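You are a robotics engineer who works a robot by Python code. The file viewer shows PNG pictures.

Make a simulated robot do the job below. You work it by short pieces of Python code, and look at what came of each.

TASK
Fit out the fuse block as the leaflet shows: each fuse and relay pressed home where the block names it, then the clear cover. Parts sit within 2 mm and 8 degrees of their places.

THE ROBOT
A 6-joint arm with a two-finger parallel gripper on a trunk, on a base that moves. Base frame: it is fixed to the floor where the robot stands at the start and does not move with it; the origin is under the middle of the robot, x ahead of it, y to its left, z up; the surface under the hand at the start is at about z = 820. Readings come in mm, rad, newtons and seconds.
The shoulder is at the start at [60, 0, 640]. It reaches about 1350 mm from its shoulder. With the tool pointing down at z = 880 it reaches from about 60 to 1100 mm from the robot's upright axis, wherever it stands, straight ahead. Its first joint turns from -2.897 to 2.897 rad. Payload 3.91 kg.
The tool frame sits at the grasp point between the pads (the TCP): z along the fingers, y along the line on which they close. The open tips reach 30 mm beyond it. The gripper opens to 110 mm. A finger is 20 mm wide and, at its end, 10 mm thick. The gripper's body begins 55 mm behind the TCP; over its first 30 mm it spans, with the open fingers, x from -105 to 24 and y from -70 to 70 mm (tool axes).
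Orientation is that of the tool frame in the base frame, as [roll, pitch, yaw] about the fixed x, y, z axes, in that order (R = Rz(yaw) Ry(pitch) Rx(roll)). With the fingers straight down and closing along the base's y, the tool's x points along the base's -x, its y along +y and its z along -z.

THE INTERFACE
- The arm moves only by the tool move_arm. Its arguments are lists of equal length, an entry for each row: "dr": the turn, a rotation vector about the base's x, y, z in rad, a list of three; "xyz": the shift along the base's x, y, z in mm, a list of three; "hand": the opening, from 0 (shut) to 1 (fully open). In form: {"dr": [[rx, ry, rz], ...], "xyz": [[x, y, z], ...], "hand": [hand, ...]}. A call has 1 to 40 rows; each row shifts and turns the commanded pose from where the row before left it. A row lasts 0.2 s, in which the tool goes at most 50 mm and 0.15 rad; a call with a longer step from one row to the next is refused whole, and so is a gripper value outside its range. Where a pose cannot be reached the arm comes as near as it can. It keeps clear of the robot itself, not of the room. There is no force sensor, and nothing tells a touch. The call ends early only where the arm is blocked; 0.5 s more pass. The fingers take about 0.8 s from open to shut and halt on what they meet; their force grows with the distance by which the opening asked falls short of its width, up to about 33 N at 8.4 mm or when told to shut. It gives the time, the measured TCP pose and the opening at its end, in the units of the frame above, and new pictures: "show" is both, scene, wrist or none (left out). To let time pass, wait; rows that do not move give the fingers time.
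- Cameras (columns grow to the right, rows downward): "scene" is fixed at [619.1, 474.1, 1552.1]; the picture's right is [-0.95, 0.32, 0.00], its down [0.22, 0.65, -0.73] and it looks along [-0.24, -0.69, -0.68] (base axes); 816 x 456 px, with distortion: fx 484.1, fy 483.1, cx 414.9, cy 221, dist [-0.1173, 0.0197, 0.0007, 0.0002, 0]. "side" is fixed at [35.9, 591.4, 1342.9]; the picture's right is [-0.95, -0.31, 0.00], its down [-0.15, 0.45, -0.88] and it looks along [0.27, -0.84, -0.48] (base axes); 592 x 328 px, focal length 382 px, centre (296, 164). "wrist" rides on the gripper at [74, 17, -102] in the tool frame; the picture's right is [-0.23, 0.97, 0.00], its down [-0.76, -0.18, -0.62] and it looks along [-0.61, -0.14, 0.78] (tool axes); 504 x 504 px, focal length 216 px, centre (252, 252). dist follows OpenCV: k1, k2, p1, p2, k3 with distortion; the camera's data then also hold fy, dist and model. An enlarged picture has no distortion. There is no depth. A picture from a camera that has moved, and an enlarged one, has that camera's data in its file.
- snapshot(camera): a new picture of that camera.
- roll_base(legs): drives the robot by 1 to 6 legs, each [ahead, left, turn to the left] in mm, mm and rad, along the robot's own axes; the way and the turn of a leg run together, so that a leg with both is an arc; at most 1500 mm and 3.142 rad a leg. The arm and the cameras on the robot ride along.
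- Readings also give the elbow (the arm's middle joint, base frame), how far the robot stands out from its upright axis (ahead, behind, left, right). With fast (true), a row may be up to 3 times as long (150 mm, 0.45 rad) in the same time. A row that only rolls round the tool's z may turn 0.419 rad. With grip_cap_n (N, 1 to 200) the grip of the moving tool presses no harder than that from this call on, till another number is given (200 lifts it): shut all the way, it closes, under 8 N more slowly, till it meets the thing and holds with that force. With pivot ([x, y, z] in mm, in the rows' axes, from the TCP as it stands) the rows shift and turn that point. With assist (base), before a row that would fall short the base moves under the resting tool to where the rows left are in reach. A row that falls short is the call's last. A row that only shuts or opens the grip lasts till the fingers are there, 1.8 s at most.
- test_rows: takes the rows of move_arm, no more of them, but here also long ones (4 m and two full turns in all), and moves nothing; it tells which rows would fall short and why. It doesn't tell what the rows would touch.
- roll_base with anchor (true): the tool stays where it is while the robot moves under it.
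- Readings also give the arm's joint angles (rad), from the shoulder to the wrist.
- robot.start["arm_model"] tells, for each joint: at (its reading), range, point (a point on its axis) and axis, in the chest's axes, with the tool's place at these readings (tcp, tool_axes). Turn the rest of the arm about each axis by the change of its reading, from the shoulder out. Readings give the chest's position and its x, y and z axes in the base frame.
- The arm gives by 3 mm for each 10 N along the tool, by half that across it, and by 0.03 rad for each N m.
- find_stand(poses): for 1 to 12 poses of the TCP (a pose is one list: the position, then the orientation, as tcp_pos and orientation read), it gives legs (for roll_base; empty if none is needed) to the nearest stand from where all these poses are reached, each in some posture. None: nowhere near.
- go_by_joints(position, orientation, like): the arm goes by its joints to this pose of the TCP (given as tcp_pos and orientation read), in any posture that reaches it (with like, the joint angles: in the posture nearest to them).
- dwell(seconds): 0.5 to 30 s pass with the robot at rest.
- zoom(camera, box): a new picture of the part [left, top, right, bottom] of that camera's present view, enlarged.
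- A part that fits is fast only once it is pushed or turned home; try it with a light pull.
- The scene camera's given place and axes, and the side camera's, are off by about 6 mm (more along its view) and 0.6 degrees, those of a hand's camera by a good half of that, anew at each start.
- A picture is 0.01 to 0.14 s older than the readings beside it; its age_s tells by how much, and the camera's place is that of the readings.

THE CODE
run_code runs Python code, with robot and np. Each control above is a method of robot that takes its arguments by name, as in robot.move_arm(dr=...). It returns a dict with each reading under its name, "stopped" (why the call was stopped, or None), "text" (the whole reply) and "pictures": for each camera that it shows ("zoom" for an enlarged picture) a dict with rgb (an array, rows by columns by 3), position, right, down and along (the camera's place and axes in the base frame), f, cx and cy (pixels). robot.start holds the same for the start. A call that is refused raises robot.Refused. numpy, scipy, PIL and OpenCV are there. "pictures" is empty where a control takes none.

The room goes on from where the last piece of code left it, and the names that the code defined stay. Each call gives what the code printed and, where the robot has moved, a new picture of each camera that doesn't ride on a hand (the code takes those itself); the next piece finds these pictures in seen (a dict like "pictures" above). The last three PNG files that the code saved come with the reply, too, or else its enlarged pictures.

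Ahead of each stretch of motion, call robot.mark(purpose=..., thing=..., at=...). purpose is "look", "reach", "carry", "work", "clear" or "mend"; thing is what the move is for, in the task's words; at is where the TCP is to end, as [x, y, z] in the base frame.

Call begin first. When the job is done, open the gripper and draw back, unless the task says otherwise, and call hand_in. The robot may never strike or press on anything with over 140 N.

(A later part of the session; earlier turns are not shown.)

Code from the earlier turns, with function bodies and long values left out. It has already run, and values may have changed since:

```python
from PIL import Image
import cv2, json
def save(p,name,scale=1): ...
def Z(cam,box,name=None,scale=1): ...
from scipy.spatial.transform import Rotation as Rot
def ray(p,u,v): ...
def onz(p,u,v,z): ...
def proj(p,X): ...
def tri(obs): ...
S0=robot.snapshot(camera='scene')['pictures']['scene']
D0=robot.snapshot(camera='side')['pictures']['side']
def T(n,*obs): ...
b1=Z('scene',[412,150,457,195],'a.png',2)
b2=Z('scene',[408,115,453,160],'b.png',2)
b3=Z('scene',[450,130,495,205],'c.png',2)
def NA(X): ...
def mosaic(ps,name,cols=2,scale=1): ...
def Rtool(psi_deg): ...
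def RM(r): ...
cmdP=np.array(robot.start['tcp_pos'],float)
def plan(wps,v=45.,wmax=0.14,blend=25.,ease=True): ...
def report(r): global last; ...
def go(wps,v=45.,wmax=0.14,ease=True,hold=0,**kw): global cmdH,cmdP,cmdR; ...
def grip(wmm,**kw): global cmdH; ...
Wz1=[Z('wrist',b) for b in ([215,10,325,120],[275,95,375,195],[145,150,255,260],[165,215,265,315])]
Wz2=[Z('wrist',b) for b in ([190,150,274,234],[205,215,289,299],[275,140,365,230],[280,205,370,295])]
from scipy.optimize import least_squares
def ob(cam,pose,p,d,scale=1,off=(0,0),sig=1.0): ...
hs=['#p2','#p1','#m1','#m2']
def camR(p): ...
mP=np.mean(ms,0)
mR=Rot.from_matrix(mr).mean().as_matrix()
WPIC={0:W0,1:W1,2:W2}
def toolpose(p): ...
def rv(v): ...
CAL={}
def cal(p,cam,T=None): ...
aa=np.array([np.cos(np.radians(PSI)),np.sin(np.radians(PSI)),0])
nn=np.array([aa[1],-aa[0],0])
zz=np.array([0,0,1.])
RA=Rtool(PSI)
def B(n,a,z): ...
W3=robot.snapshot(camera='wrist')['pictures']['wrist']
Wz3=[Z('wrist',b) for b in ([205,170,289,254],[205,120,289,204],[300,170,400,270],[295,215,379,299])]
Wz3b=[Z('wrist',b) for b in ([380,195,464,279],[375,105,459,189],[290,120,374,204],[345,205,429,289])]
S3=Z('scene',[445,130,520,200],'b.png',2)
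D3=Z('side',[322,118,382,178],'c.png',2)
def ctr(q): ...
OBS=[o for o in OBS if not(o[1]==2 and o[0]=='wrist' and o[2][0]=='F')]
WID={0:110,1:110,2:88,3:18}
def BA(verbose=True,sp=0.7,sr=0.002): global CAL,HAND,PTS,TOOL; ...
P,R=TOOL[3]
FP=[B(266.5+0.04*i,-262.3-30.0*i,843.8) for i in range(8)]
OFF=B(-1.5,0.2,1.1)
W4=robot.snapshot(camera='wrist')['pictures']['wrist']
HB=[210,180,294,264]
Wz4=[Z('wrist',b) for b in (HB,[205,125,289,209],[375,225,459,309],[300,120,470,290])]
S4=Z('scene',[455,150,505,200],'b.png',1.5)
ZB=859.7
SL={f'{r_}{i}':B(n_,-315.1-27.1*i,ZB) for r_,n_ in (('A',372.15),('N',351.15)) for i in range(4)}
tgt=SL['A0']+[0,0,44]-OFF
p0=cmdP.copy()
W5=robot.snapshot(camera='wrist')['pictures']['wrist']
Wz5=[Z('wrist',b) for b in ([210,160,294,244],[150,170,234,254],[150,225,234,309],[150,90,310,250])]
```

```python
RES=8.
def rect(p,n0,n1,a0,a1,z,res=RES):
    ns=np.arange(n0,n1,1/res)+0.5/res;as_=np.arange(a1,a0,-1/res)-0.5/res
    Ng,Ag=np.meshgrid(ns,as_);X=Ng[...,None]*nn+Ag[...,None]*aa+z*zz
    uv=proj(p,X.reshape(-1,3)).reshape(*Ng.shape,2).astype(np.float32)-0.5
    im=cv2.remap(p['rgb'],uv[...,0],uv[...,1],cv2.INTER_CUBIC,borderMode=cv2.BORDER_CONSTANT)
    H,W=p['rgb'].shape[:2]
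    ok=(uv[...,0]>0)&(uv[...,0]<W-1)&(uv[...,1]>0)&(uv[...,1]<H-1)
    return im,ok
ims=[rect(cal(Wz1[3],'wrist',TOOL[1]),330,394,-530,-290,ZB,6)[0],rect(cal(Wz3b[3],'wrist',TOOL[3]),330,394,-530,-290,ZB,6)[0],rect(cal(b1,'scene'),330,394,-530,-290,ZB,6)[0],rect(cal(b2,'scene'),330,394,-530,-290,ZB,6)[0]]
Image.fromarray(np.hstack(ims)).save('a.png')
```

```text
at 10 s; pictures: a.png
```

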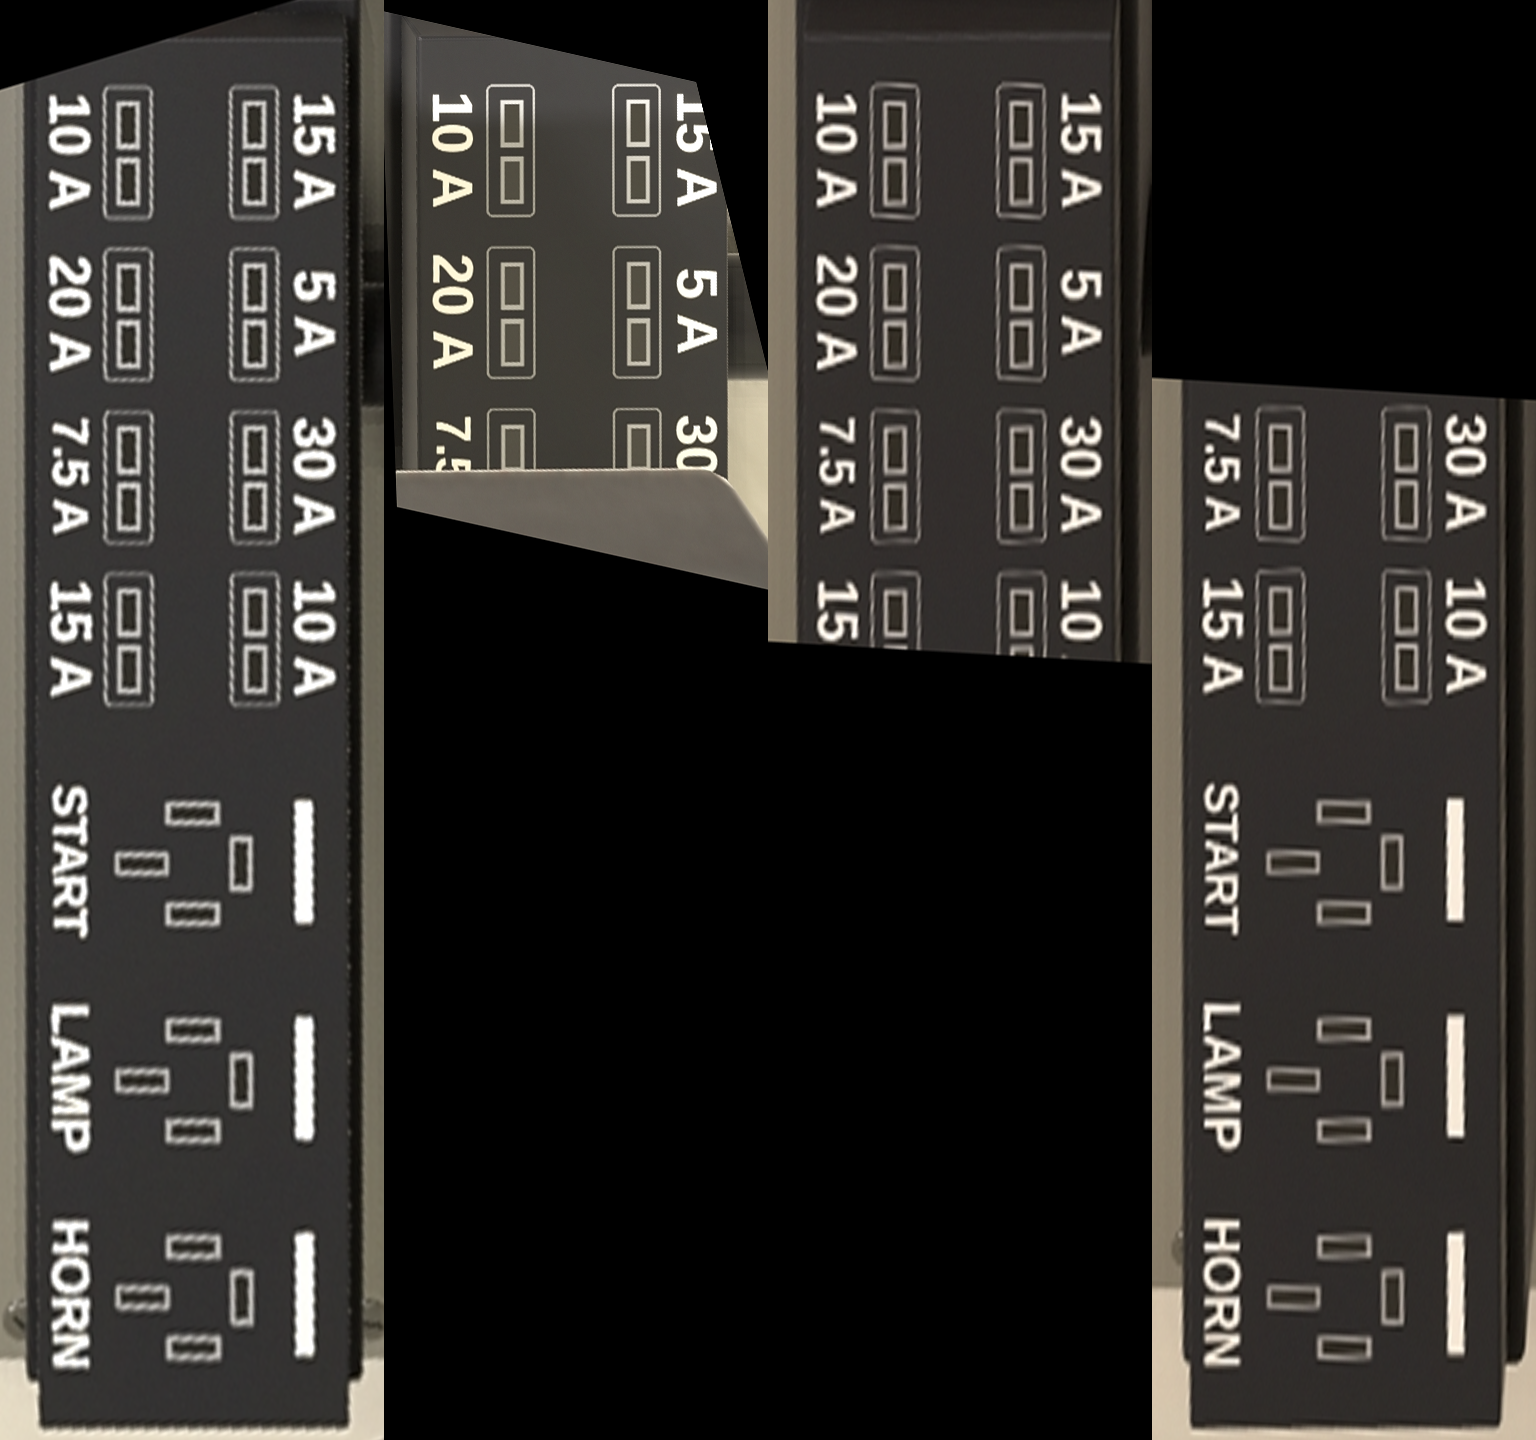

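```python
def gray(im): return cv2.cvtColor(im,cv2.COLOR_RGB2GRAY).astype(np.float32)
N0_,N1_,A0_,A1_=330,394,-530,-290
i1,k1=rect(cal(b1,'scene'),N0_,N1_,A0_,A1_,ZB);i2,k2=rect(cal(b2,'scene'),N0_,N1_,A0_,A1_,ZB)
TEX=gray(i2);cut=int((A1_+383)*RES);TEX[:cut]=gray(i1)[:cut]
def tpatch(n,a,hn,ha):
    c=(n-N0_)*RES;r_=(A1_-a)*RES
    return cv2.getRectSubPix(TEX,(int(2*hn*RES),int(2*ha*RES)),(c-0.5,r_-0.5))
def subpk(M):
    _,mx,_,(x,y)=cv2.minMaxLoc(M)
    if x in(0,M.shape[1]-1) or y in(0,M.shape[0]-1): return None
    dx=(M[y,x-1]-M[y,x+1])/(2*(M[y,x-1]-2*mx+M[y,x+1]));dy=(M[y-1,x]-M[y+1,x])/(2*(M[y-1,x]-2*mx+M[y+1,x]))
    return x+dx,y+dy,mx
def symc(n,a,hn,ha):
    t=tpatch(n,a,hn,ha)[::-1,::-1].copy();S=tpatch(n,a,hn+2,ha+2)
    x,y,m=subpk(cv2.matchTemplate(S,t,cv2.TM_CCOEFF_NORMED));return n+(x/RES-2)/2,a-(y/RES-2)/2,m
for k,X in SL.items():
    n,a,_=NA(X);c=symc(n,a,5,12);print(k,np.round(c,2).tolist(),end=' ');SL[k]=B(c[0],c[1],ZB)
for k in 'SLH':
    cs={}
    for j in 'nfrs':
        n,a,_=NA(PTS[k+j]);cs[j]=symc(n,a,*((5,3) if j!='s' else (3,5.5)))
    print('\n',k,{j:np.round(c,2).tolist() for j,c in cs.items()},end='')
    SL[k]=B((cs['n'][0]+cs['f'][0])/2,(cs['n'][1]+cs['f'][1])/2,ZB)
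LM=[]  # name,n,a,z,hn,ha,template
for i in range(4):
    a=-315.1-27.1*i
    for nm,n in(('Nl',341.5),('Al',382.3)):
        for da in(7,0,-7): LM.append((f'{nm}{i}',n,a+da,ZB,4.5,4.5,tpatch(n,a+da,4.5,4.5)))
    for nm,n in(('Ns',351.2),('As',372.2)):
        for da in(8.5,-8.5): LM.append((f'{nm}{i}',n,a+da,ZB,5,4,tpatch(n,a+da,5,4)))
for k in 'SLH':
    n0,a,_=NA(SL[k])
    for nm,n,da,hn,ha in(('l',341.5,8,4.5,5),('l',341.5,0,4.5,5),('l',341.5,-8,4.5,5),('n',n0,8.4,5.5,3.5),('f',n0,-8.4,5.5,3.5),('r',n0-8.4,0,5.5,3.5),('s',n0+8.2,0,3.5,6),('b',380.5,9,4,4),('b',380.5,-9,4,4)):
        LM.append((k+nm,n,a+da,ZB,hn,ha,tpatch(n,a+da,hn,ha)))
# screws and fuse tops from close wrist views
def addLM(nm,p,T,X,hn,ha):
    n,a,z=NA(X);im,ok=rect(cal(p,'wrist',T) if T is not None else p,n-hn,n+hn-1e-6,a-ha+1e-6,a+ha,z);assert ok.all(),nm
    LM.append((nm,n,a,z,hn,ha,gray(im)))
addLM('s1',Wz3b[1],TOOL[3],PTS['s1'],3,2.5);addLM('s2',Wz3b[2],TOOL[3],PTS['s2'],3,2.5)
addLM('F0',Wz4[1],TOOL[4],PTS['F0'],2.75,6)
for i in(2,3,4,5): addLM(f'F{i}',Wz2[1],TOOL[2],PTS[f'F{i}'],2.75,6)
for i in(6,7): addLM(f'F{i}',cal(b3,'scene'),None,PTS[f'F{i}'],2.75,6)
GONE={'F1'}
def wtiles(boxes): return [Z('wrist',b) for b in boxes]
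def locate(W,tiles,verbose=True,sp=1.0,sr=2.5,search=3.5,T0=None,thr=0.8):
    Tn=toolpose(W);T=Tn if T0 is None else T0
    for it in range(2):
        M=[]
        for nm,n,a,z,hn,ha,t in LM:
            if nm in GONE: continue
            best=None
            for p in tiles:
                pc=cal(p,'wrist',T);X=B(n,a,z);uv=proj(pc,X)[0]
                if (X-pc['position'])@pc['along']<20 or not(0<uv[0]<504 and 0<uv[1]<504): continue
                sr_=search if it==0 else 1.
                im,ok=rect(pc,n-hn-sr_,n+hn+sr_-1e-6,a-ha-sr_+1e-6,a+ha+sr_,z)
                if ok.mean()<0.9: continue
                g=cv2.GaussianBlur(gray(im),(0,0),1.0)
                pk=subpk(cv2.matchTemplate(g,t,cv2.TM_CCOEFF_NORMED))
                if pk is None or pk[2]<thr: continue
                Xs=B(n+pk[0]/RES-sr_,a-(pk[1]/RES-sr_),z);q=np.array([pc['right'],pc['down'],pc['along']])@(Xs-pc['position'])
                if best is None or pk[2]>best[3]: best=(nm,X,q[:2]/q[2],pk[2],q[2])
            if best: M.append(best)
        if not M: print('no landmarks');return Tn
        def pose(x): return Tn[0]+x[:3],rv(x[3:]/1000)@Tn[1]
        def res(x):
            P,R=pose(x);o=P+R@CAL['mount'][0];Rc=R@CAL['mount'][1];out=[]
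            for nm,X,xy,sc,d in M:
                q=Rc.T@(X-o);out+=list((q[:2]/q[2]-xy)*d/(0.12 if nm[0] not in 'Fs' else 0.25))
            return np.concatenate([out,x[:3]/sp,x[3:]/sr])
        s=least_squares(res,np.zeros(6),loss='soft_l1');T=pose(s.x)
    rr=res(s.x)[:-6]
    if verbose:
        sd=np.sqrt(np.diag(np.linalg.inv(s.jac.T@s.jac)))
        print('loc:',len(M),'marks',sorted({m[0] for m in M}),'rms %.2f'%np.sqrt((rr**2).mean()),'d',s.x,'sd',np.round(sd,2).tolist())
        print('  tool',np.round(NA(T[0]),2).tolist(),'rot',Rot.from_matrix(T[1]@RA.T).as_rotvec()*1000,'true-cmd',NA(T[0]-cmdP))
    return T
print()
_=locate(W4,Wz4);print(NA(TOOL[4][0]))
T5=locate(W5,Wz5+wtiles([[60,130,170,240],[110,200,220,310]]))
```

```text
A0 [372.18, -315.44, 0.85] A1 [372.22, -342.63, 0.92] A2 [372.26, -369.73, 0.91] A3 [372.44, -396.47, 0.91] N0 [351.15, -315.56, 0.85] N1 [351.18, -342.7, 0.89] N2 [351.22, -369.8, 0.93] N3 [351.43, -396.54, 0.89] 
 S {'n': [361.97, -425.37, 0.98], 'f': [361.99, -442.15, 0.96], 'r': [353.53, -433.77, 0.94], 's': [370.01, -433.78, 1.0]}
 L {'n': [362.0, -461.54, 0.93], 'f': [362.04, -478.4, 0.99], 'r': [353.57, -469.96, 0.98], 's': [370.06, -469.94, 0.98]}
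 H {'n': [362.06, -497.79, 0.97], 'f': [362.06, -514.67, 0.96], 'r': [353.61, -506.24, 0.97], 's': [370.1, -506.2, 0.98]}
loc: 19 marks ['Al0', 'Al1', 'As0', 'As1', 'F0', 'Nl0', 'Nl1', 'Ns0', 'Ns1', 's1', 's2'] rms 0.50 d [-0.1  0.1 -0.1 -1.  -0.6  0.6] sd [0.09, 0.2, 0.26, 1.84, 1.78, 1.23]
  tool [265.67, -292.52, 864.71] rot [-0.7 -2.3  3.3] true-cmd [-108.    22.8  -37.9]
[ 265.7 -292.6  864.7]
loc: 10 marks ['Al0', 'F0', 'F2', 'F3', 'F4', 'F5', 'Nl0', 'Ns0'] rms 0.53 d [-0.4  0.2 -0.3 -2.2 -1.7  3.8] sd [0.12, 0.21, 0.36, 2.42, 2.22, 1.36]
  tool [370.6, -314.35, 902.44] rot [-1.2 -1.1  5.8] true-cmd [-3.   0.9 -0.2]
at 10 s; pictures: 088_zoom.png, 089_zoom.png
```

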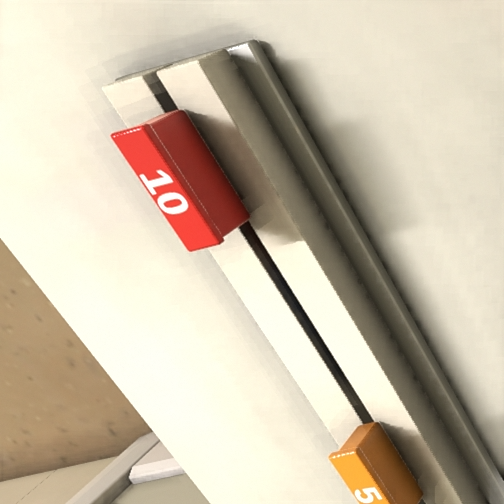

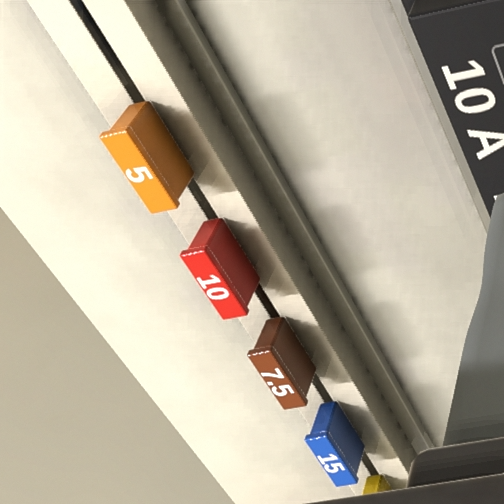

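```python
def toolcam(p):
    p=dict(p);p['position']=CAL['mount'][0];p['right'],p['down'],p['along']=CAL['mount'][1].T;return p
pt=toolcam(Wz5[0])
for uv,z in(((298,546),20.9),((380,528),20.9),((315,465),33.2),((375,453),33.2),((352,443),39.5)): print(onz(pt,uv[0]/1.5,uv[1]/1.5,z))
def boxlines(c,hs):
    c=np.array(c,float);L=[]
    for ax in range(3):
        o=[i for i in range(3) if i!=ax]
        for s1 in(-1,1):
            for s2 in(-1,1):
                a=np.zeros(3);a[o[0]]=s1*hs[o[0]];a[o[1]]=s2*hs[o[1]];b=a.copy();a[ax]=-hs[ax];b[ax]=hs[ax];L.append((c+a,c+b))
    return L
def draw(p,groups,scale=2,crop=None):
    im=cv2.resize(p['rgb'],None,fx=scale,fy=scale,interpolation=cv2.INTER_CUBIC)
    for pc,L,col in groups:
        for a,b in L:
            uv=(proj(pc,[a,b])*scale-0.5)*16
            cv2.line(im,tuple(int(x) for x in uv[0]),tuple(int(x) for x in uv[1]),col,1,cv2.LINE_AA,4)
    if crop: im=im[int(crop[1]*scale):int(crop[3]*scale),int(crop[0]*scale):int(crop[2]*scale)]
    return im
def fusemodel(x,y,zt): return boxlines([x,y,zt+0.8],[9.55,3.1,0.8])+boxlines([x,y,zt+7],[9.2,2.55,5.4])+boxlines([x+4.65,y,zt+15.6],[2.6,0.4,3.25])
def rectl(X,hn,ha): 
    c=[X+B(s1*hn,s2*ha,0) for s1,s2 in((-1,-1),(1,-1),(1,1),(-1,1))];return list(zip(c,c[1:]+c[:1]))
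im=draw(Wz5[0],[(pt,fusemodel(0.2,0,20.9),(255,255,0)),(cal(Wz5[0],'wrist',T5),sum([rectl(SL[k]+B(0,4.65,0),1.5,3.4)+rectl(SL[k],4,11) for k in('A0','N0')],[]),(0,255,0))],4,(30,220,330,460))
Image.fromarray(im).save('a.png')
S5=Z('scene',[412,145,457,190],'b.png',2);D5=Z('side',[302,130,342,165],'c.png',2)
```

```text
[ 9.5 -3.  20.9]
[ 9.6  3.1 20.9]
[ 9.3 -2.1 33.2]
[ 9.2  2.6 33.2]
[ 7.3  0.3 39.5]
at 10 s; pictures: a.png, b.png, c.png
```

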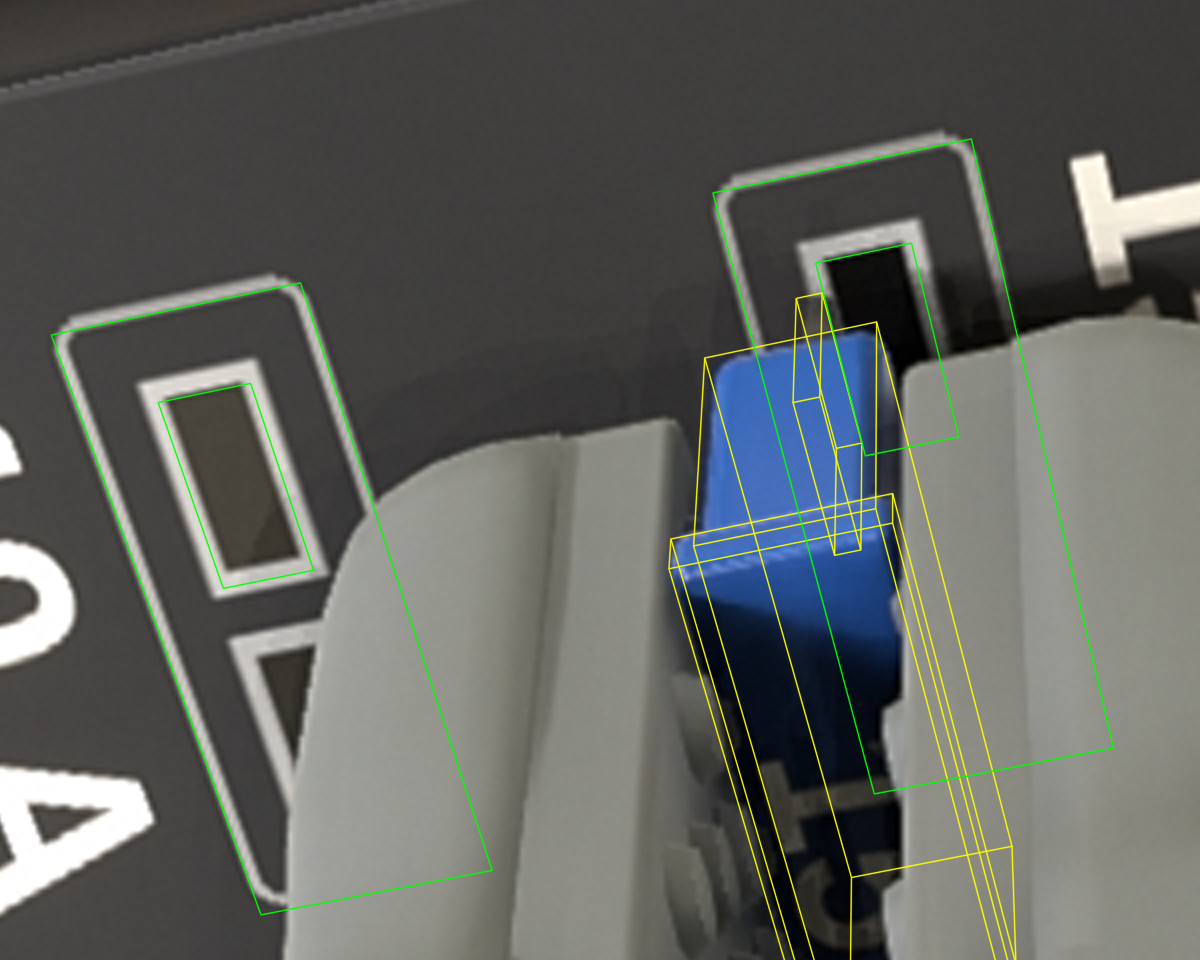

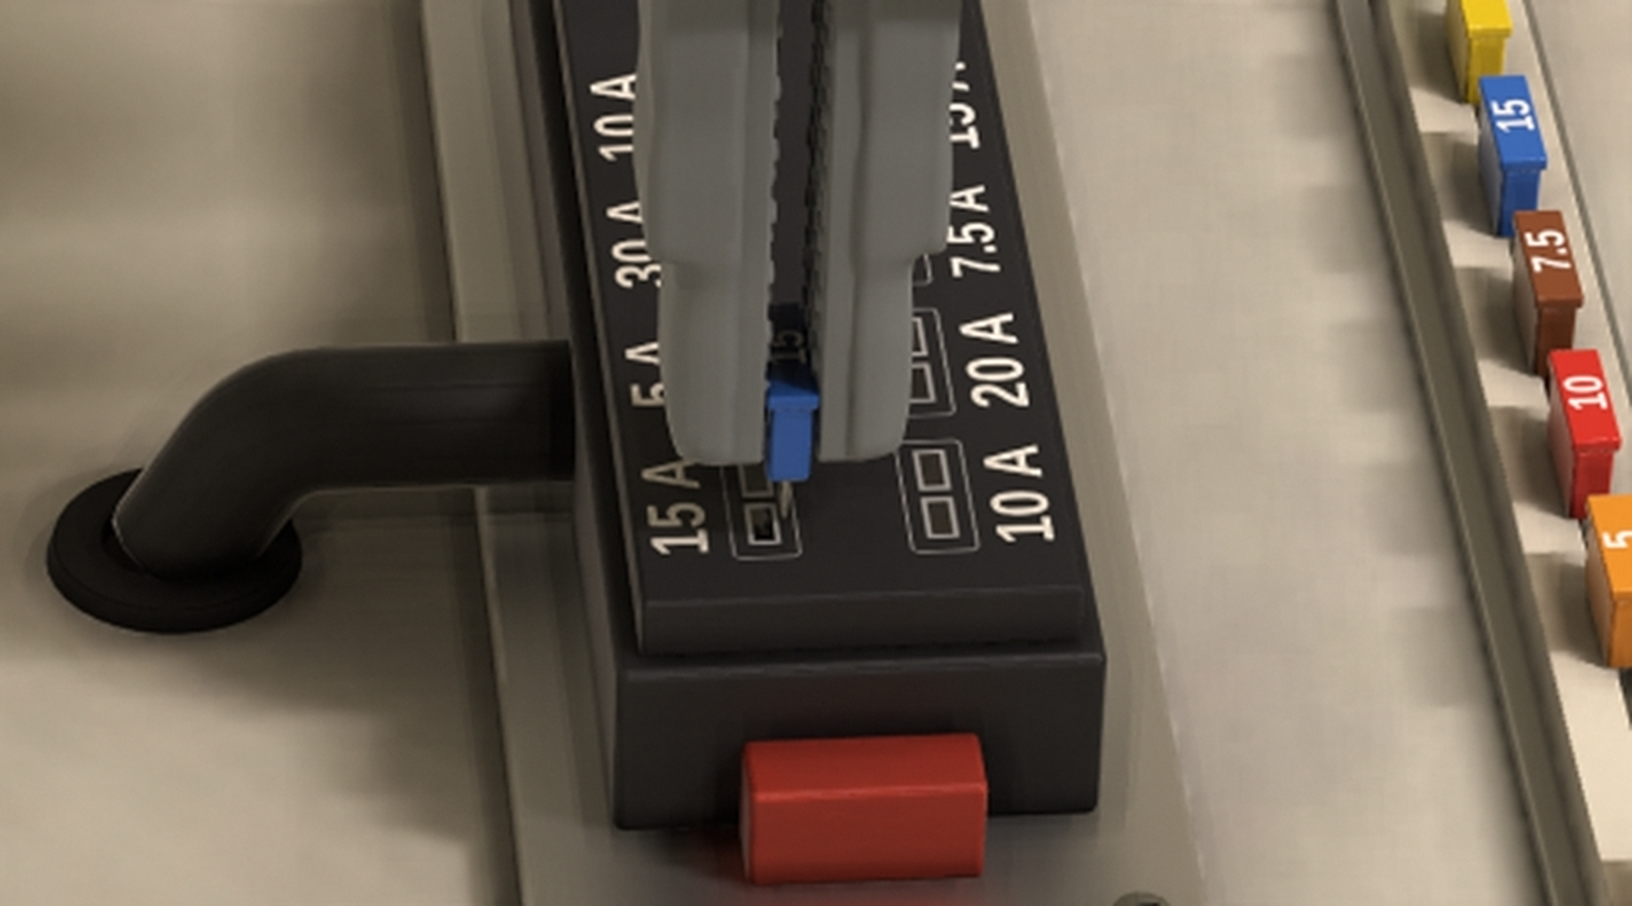

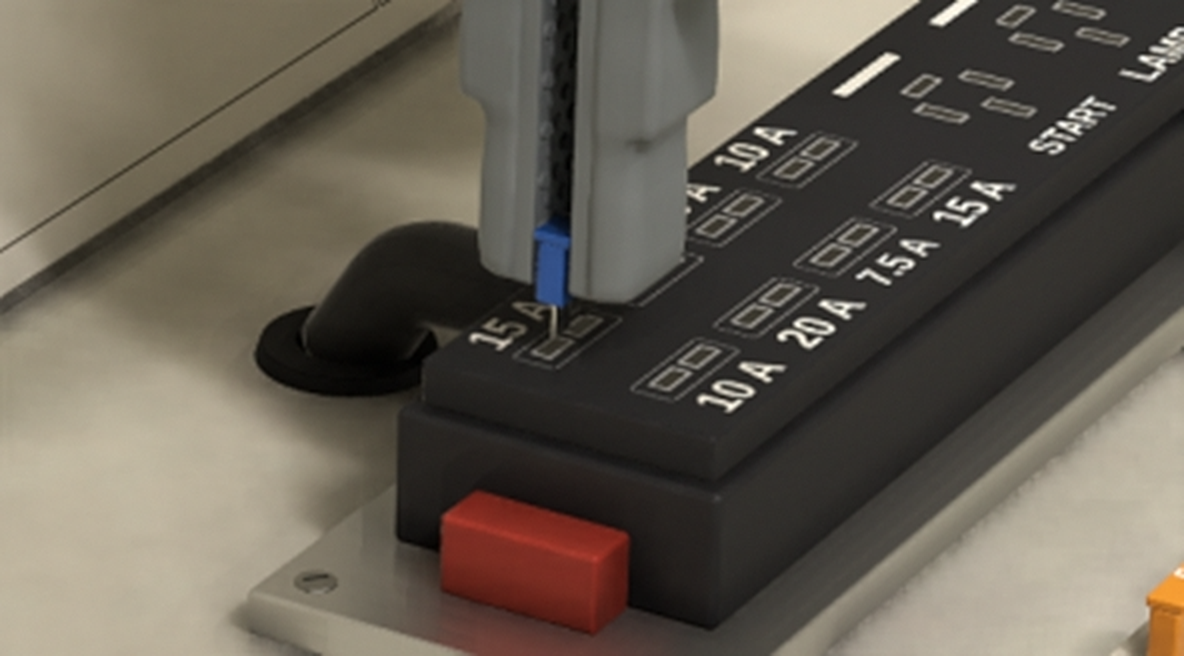

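```python
SL['A0']=B(372.18,-315.35,ZB);SL['N0']=B(351.15,-315.4,ZB)
STD=[[210,160,294,244],[150,170,234,254],[60,130,170,240],[110,200,220,310],[150,100,290,240]]
def look(boxes=STD,**kw):
    W=robot.snapshot(camera='wrist')['pictures']['wrist'];tl=wtiles(boxes);return locate(W,tl,**kw),tl
def err(T,slot,hp): 
    e=NA(slot-(T[0]+T[1]@np.array(hp)));print('  slot - tip (n,a,z):',np.round(e,2).tolist());return e
e=err(T5,SL['A0'],[0.1,0.1,39.8])
r=go([(cmdP+B(e[0],e[1],-1.5),)])
T,tl=look();e=err(T,SL['A0'],[0.1,0.1,39.8])
def closeup(n,a,name='a.png',z=ZB+6,hw=22):
    ps=[]
    for cam,P0,k in(('scene',S0,1),('side',D0,0.8)):
        u,v=proj(cal(P0,cam),B(n,a,z))[0]
        ps.append(Z(cam,[int(u-hw*k),int(v-hw*k*.56),int(u+hw*k),int(v+hw*k*.56)]))
    return ps
def show3(tl,n,a,name='a.png',**kw):
    ps=closeup(n,a,**kw);a_=cv2.resize(tl['rgb'],(904,904),interpolation=cv2.INTER_CUBIC)
    b_=np.vstack([cv2.resize(p['rgb'],(816,452),interpolation=cv2.INTER_CUBIC) for p in ps])
    Image.fromarray(np.hstack([a_,b_])).save(name);return ps
_=show3(tl[0],372,-315)
```

```text
slot - tip (n,a,z): [1.42, -1.07, -2.94]
t 10.4 tcp [278.4, -400.1, 902.1] err [-2.4  2.3  1. ] rot mrad [ 0.8 -0.8  4.1] w 5.0 
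loc: 11 marks ['Al0', 'As0', 'F0', 'F2', 'F3', 'F4', 'F5', 'Nl0', 'Ns0'] rms 0.55 d [ 0.6 -0.9  0.  -2.6 -1.8  3.1] sd [0.11, 0.21, 0.35, 2.5, 2.24, 1.31]
  tool [372.61, -315.82, 901.48] rot [-2.  -2.2  6. ] true-cmd [-2.5  0.5  0.4]
  slot - tip (n,a,z): [-0.63, 0.42, -1.98]
at 10 s; pictures: scene, side, a.png
```

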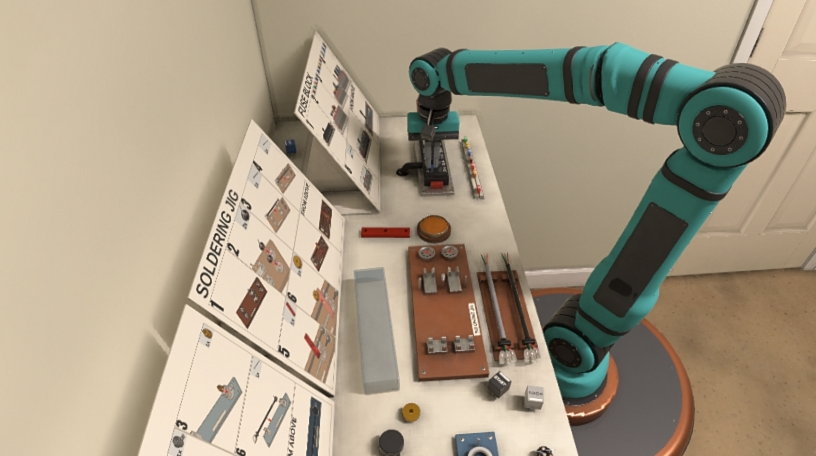

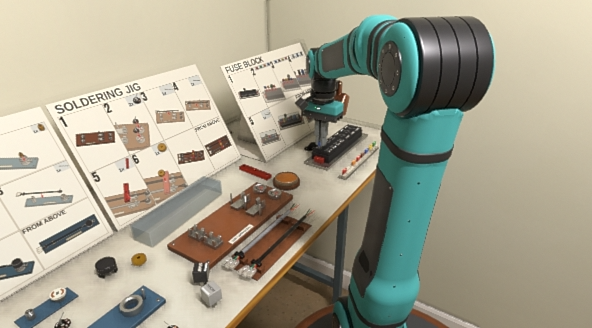

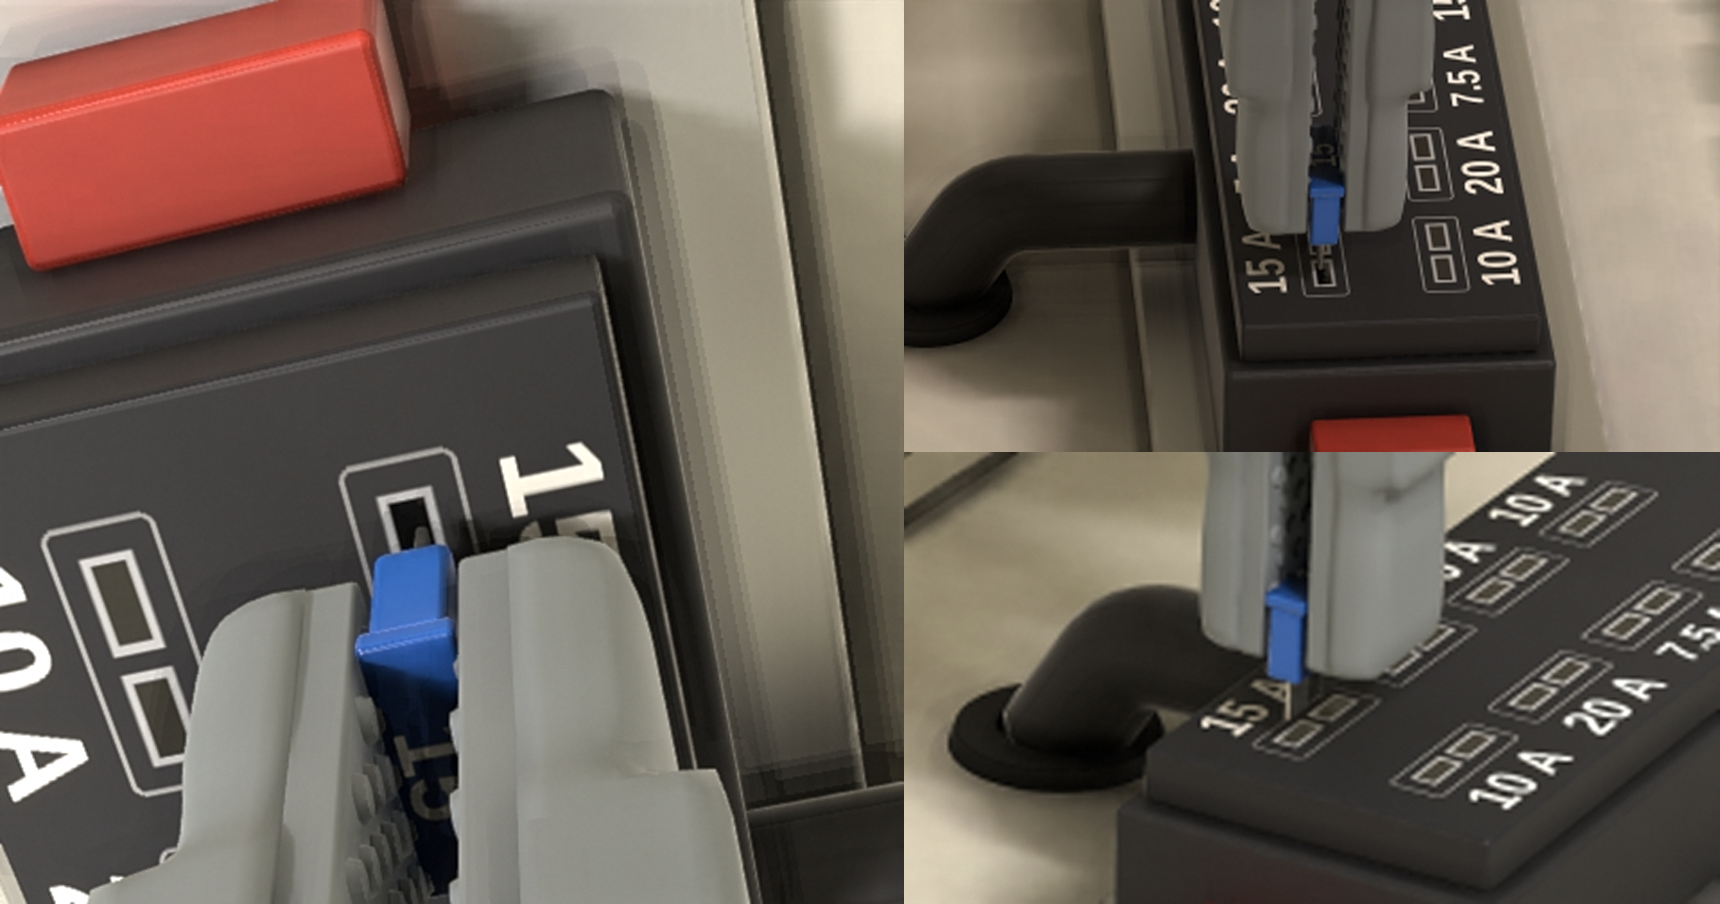

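```python
robot.mark(purpose='work',thing='15 A fuse',at=(SL['A0']+[0,0,33.2]).tolist())
p0=cmdP+B(e[0]*0.8,e[1]*0.8,0)
r=go([(p0+[0,0,-0.8],None,None,0.8),(p0+[0,0,-9.5],None,None,2.5)],ease=False,hold=1)
T,tl=look();e=err(T,SL['A0'],[0.1,0.1,33.2])
_=show3(tl[0],372,-315)
```

```text
t 11.6 tcp [276.8, -399.2, 897.0] err [-3.6  2.8  5.4] rot mrad [-3.6 -5.9  5.1] w 5.0 
loc: 10 marks ['Al0', 'F0', 'F2', 'F3', 'F4', 'F5', 'Nl0', 'Ns0'] rms 0.47 d [-0.2  0.1  0.  -2.1 -0.6  3.3] sd [0.12, 0.18, 0.32, 2.3, 1.92, 1.28]
  tool [371.56, -315.71, 896.56] rot [-4.6 -7.3  6.4] true-cmd [-3.   0.3  5. ]
  slot - tip (n,a,z): [0.25, 0.34, -3.66]
at 12 s; pictures: scene, side, a.png
```

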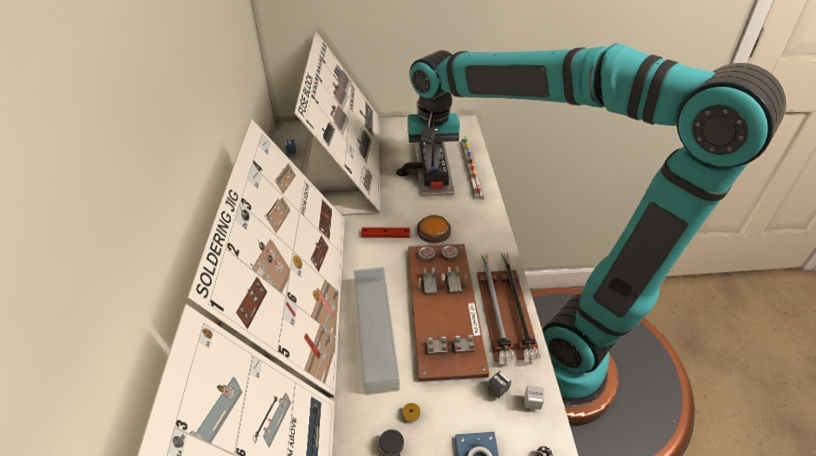

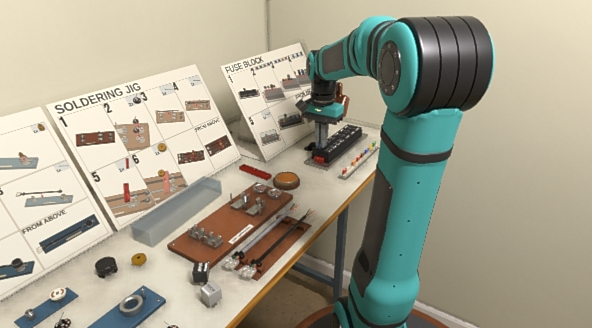

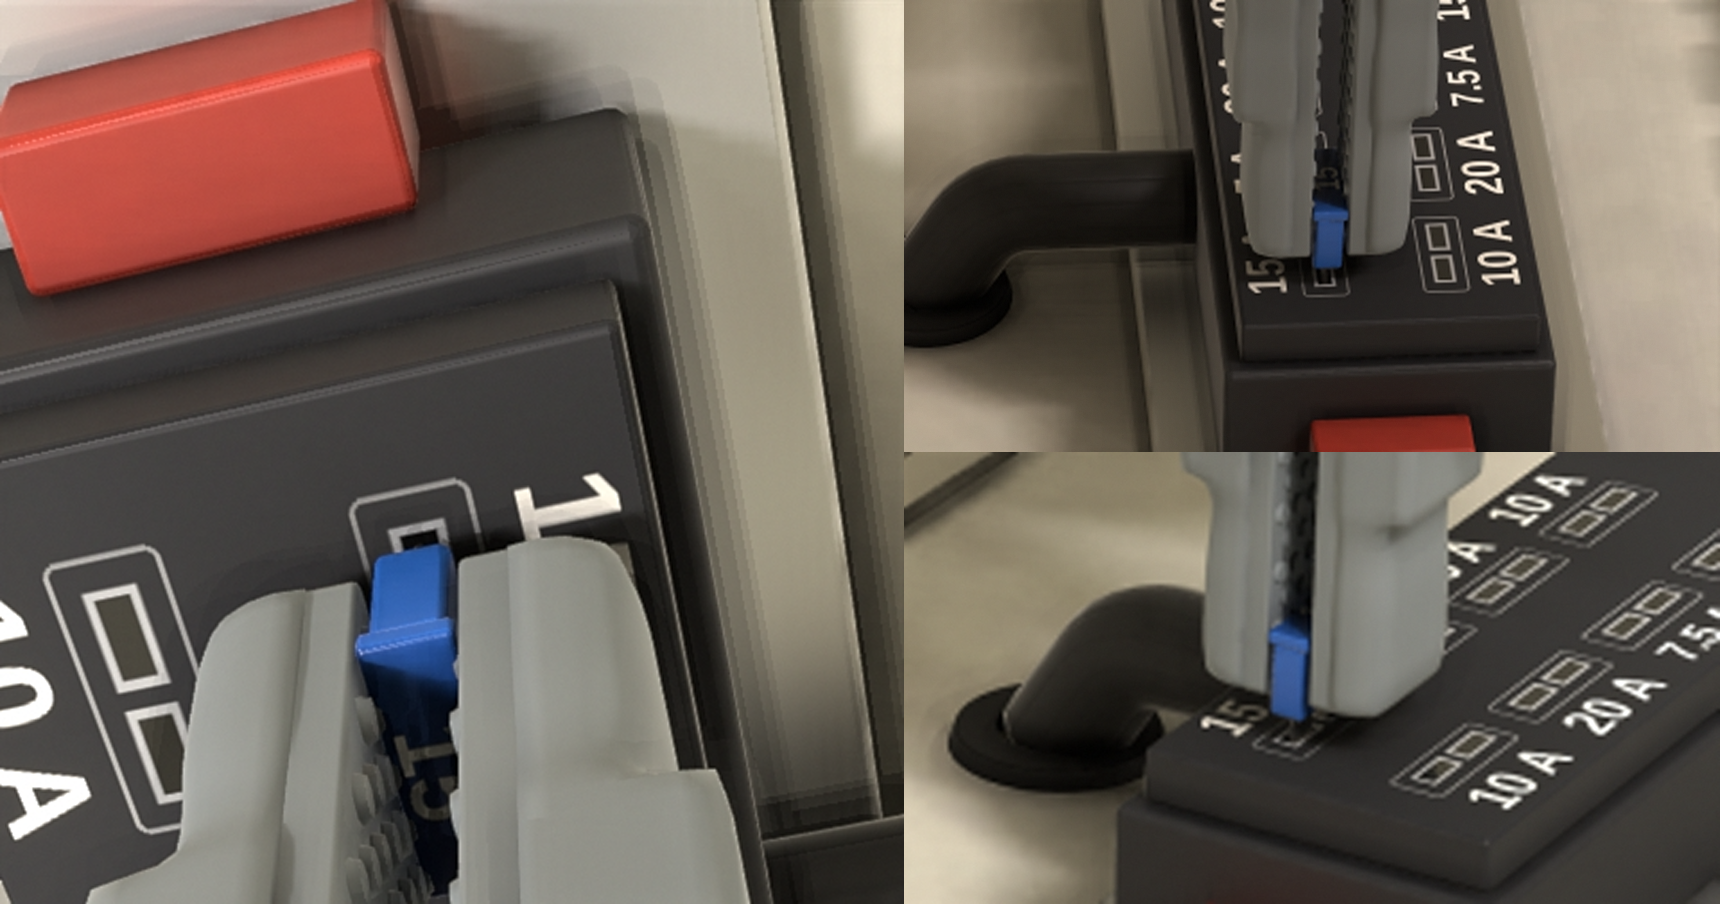

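```python
r=go([(cmdP+B(0.2,0.1,-5.5),None,None,2.)],ease=False,hold=1)
T,tl=look();e=err(T,SL['A0'],[0.1,0.1,33.2])
_=show3(tl[0],372,-315)
```

```text
t 12.5 tcp [278.7, -400.1, 893.3] err [-1.9  1.8  7.2] rot mrad [-6.7 -1.9  3.1] w 5.0 
loc: 8 marks ['F0', 'F2', 'F3', 'F4', 'Nl0', 'Ns0'] rms 0.47 d [-0.2 -0.9 -0.2 -1.9 -0.2  3.8] sd [0.17, 0.23, 0.39, 2.63, 2.04, 1.76]
  tool [371.76, -315.47, 892.31] rot [-5.6 -3.9  6. ] true-cmd [-3.   0.5  6.2]
  slot - tip (n,a,z): [0.14, 0.17, 0.59]
at 13 s; pictures: scene, side, a.png
```

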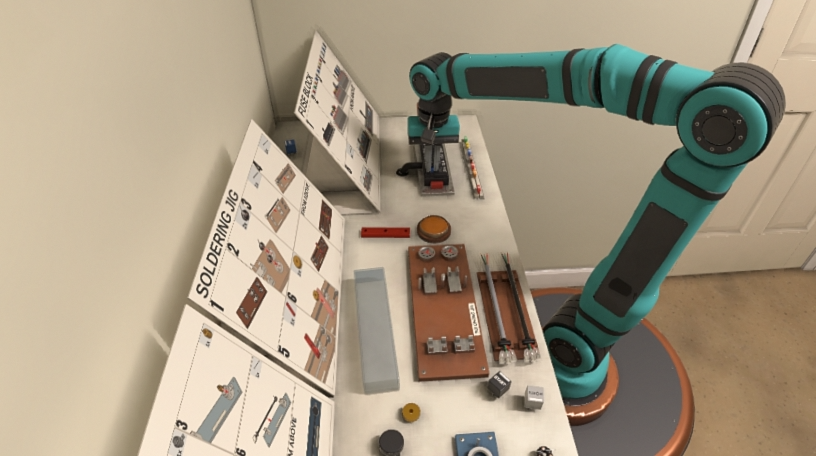

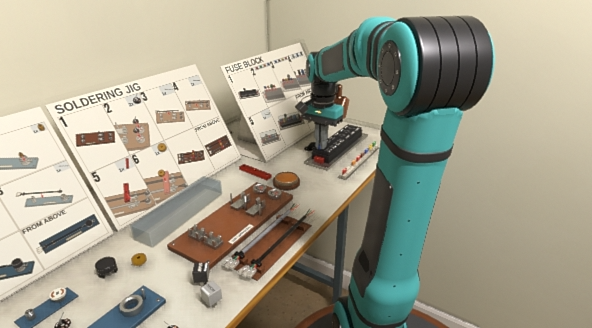

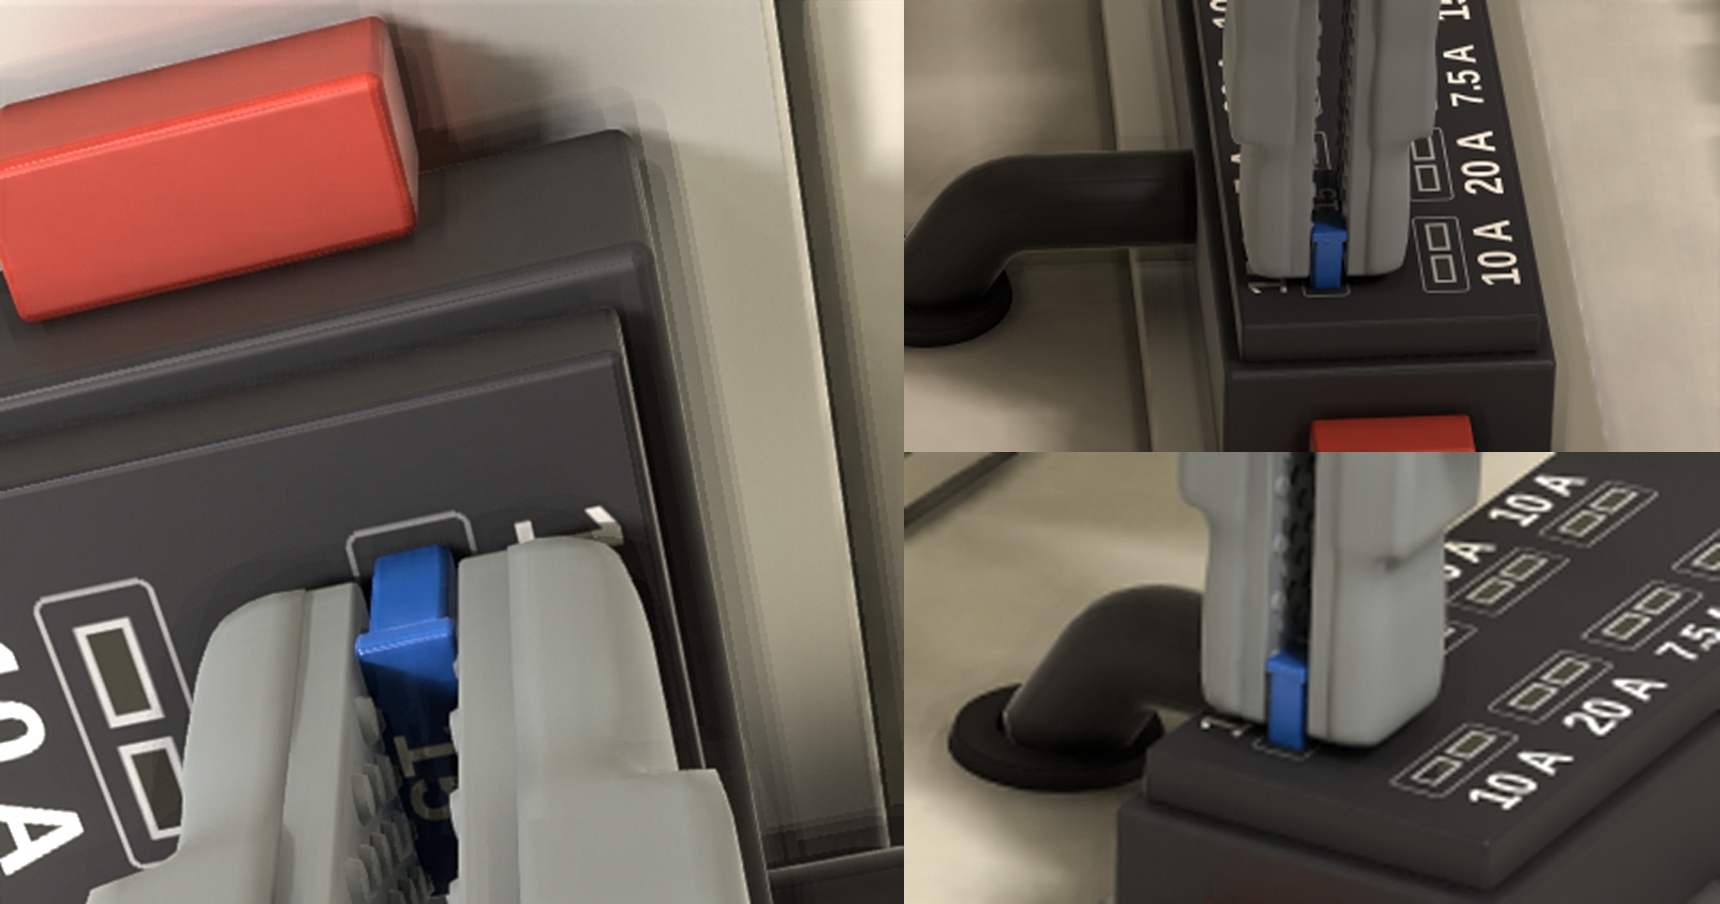

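```python
r=go([(cmdP+B(0,0,-2),None,None,2.)],ease=False,hold=1)
T,tl=look();e=err(T,SL['A0'],[0.1,0.1,33.2])
r=go([(cmdP+B(0,0,9.7),None,None,5.)],ease=False,hold=1)
T,tl=look();e=err(T,SL['A0'],[0.1,0.1,33.2])
_=show3(tl[0],372,-315)
```

```text
t 13.0 tcp [278.7, -400.1, 893.3] err [-1.9  1.8  9.2] rot mrad [-5.8 -2.2  3.1] w 5.0 
loc: 8 marks ['F0', 'F2', 'F3', 'F4', 'Nl0', 'Ns0'] rms 0.47 d [-0.1 -0.9 -0.2 -1.9 -0.2  3.9] sd [0.17, 0.23, 0.39, 2.63, 2.04, 1.77]
  tool [371.79, -315.52, 892.22] rot [-4.6 -5.   6.3] true-cmd [-3.   0.4  8.1]
  slot - tip (n,a,z): [0.09, 0.18, 0.68]
t 13.7 tcp [278.8, -400.3, 893.3] err [-1.8  1.6 -0.5] rot mrad [ 2.2 -3.3  1.1] w 5.0 
loc: 8 marks ['F0', 'F2', 'F3', 'F4', 'Nl0', 'Ns0'] rms 0.54 d [-0.4 -1.6 -0.2 -1.8 -1.1  4.4] sd [0.17, 0.23, 0.42, 2.61, 2.26, 1.91]
  tool [371.92, -315.84, 891.92] rot [ 1.1 -0.6  6.1] true-cmd [-2.8  0.1 -1.9]
  slot - tip (n,a,z): [0.15, 0.35, 0.98]
at 14 s; pictures: scene, side, a.png
```

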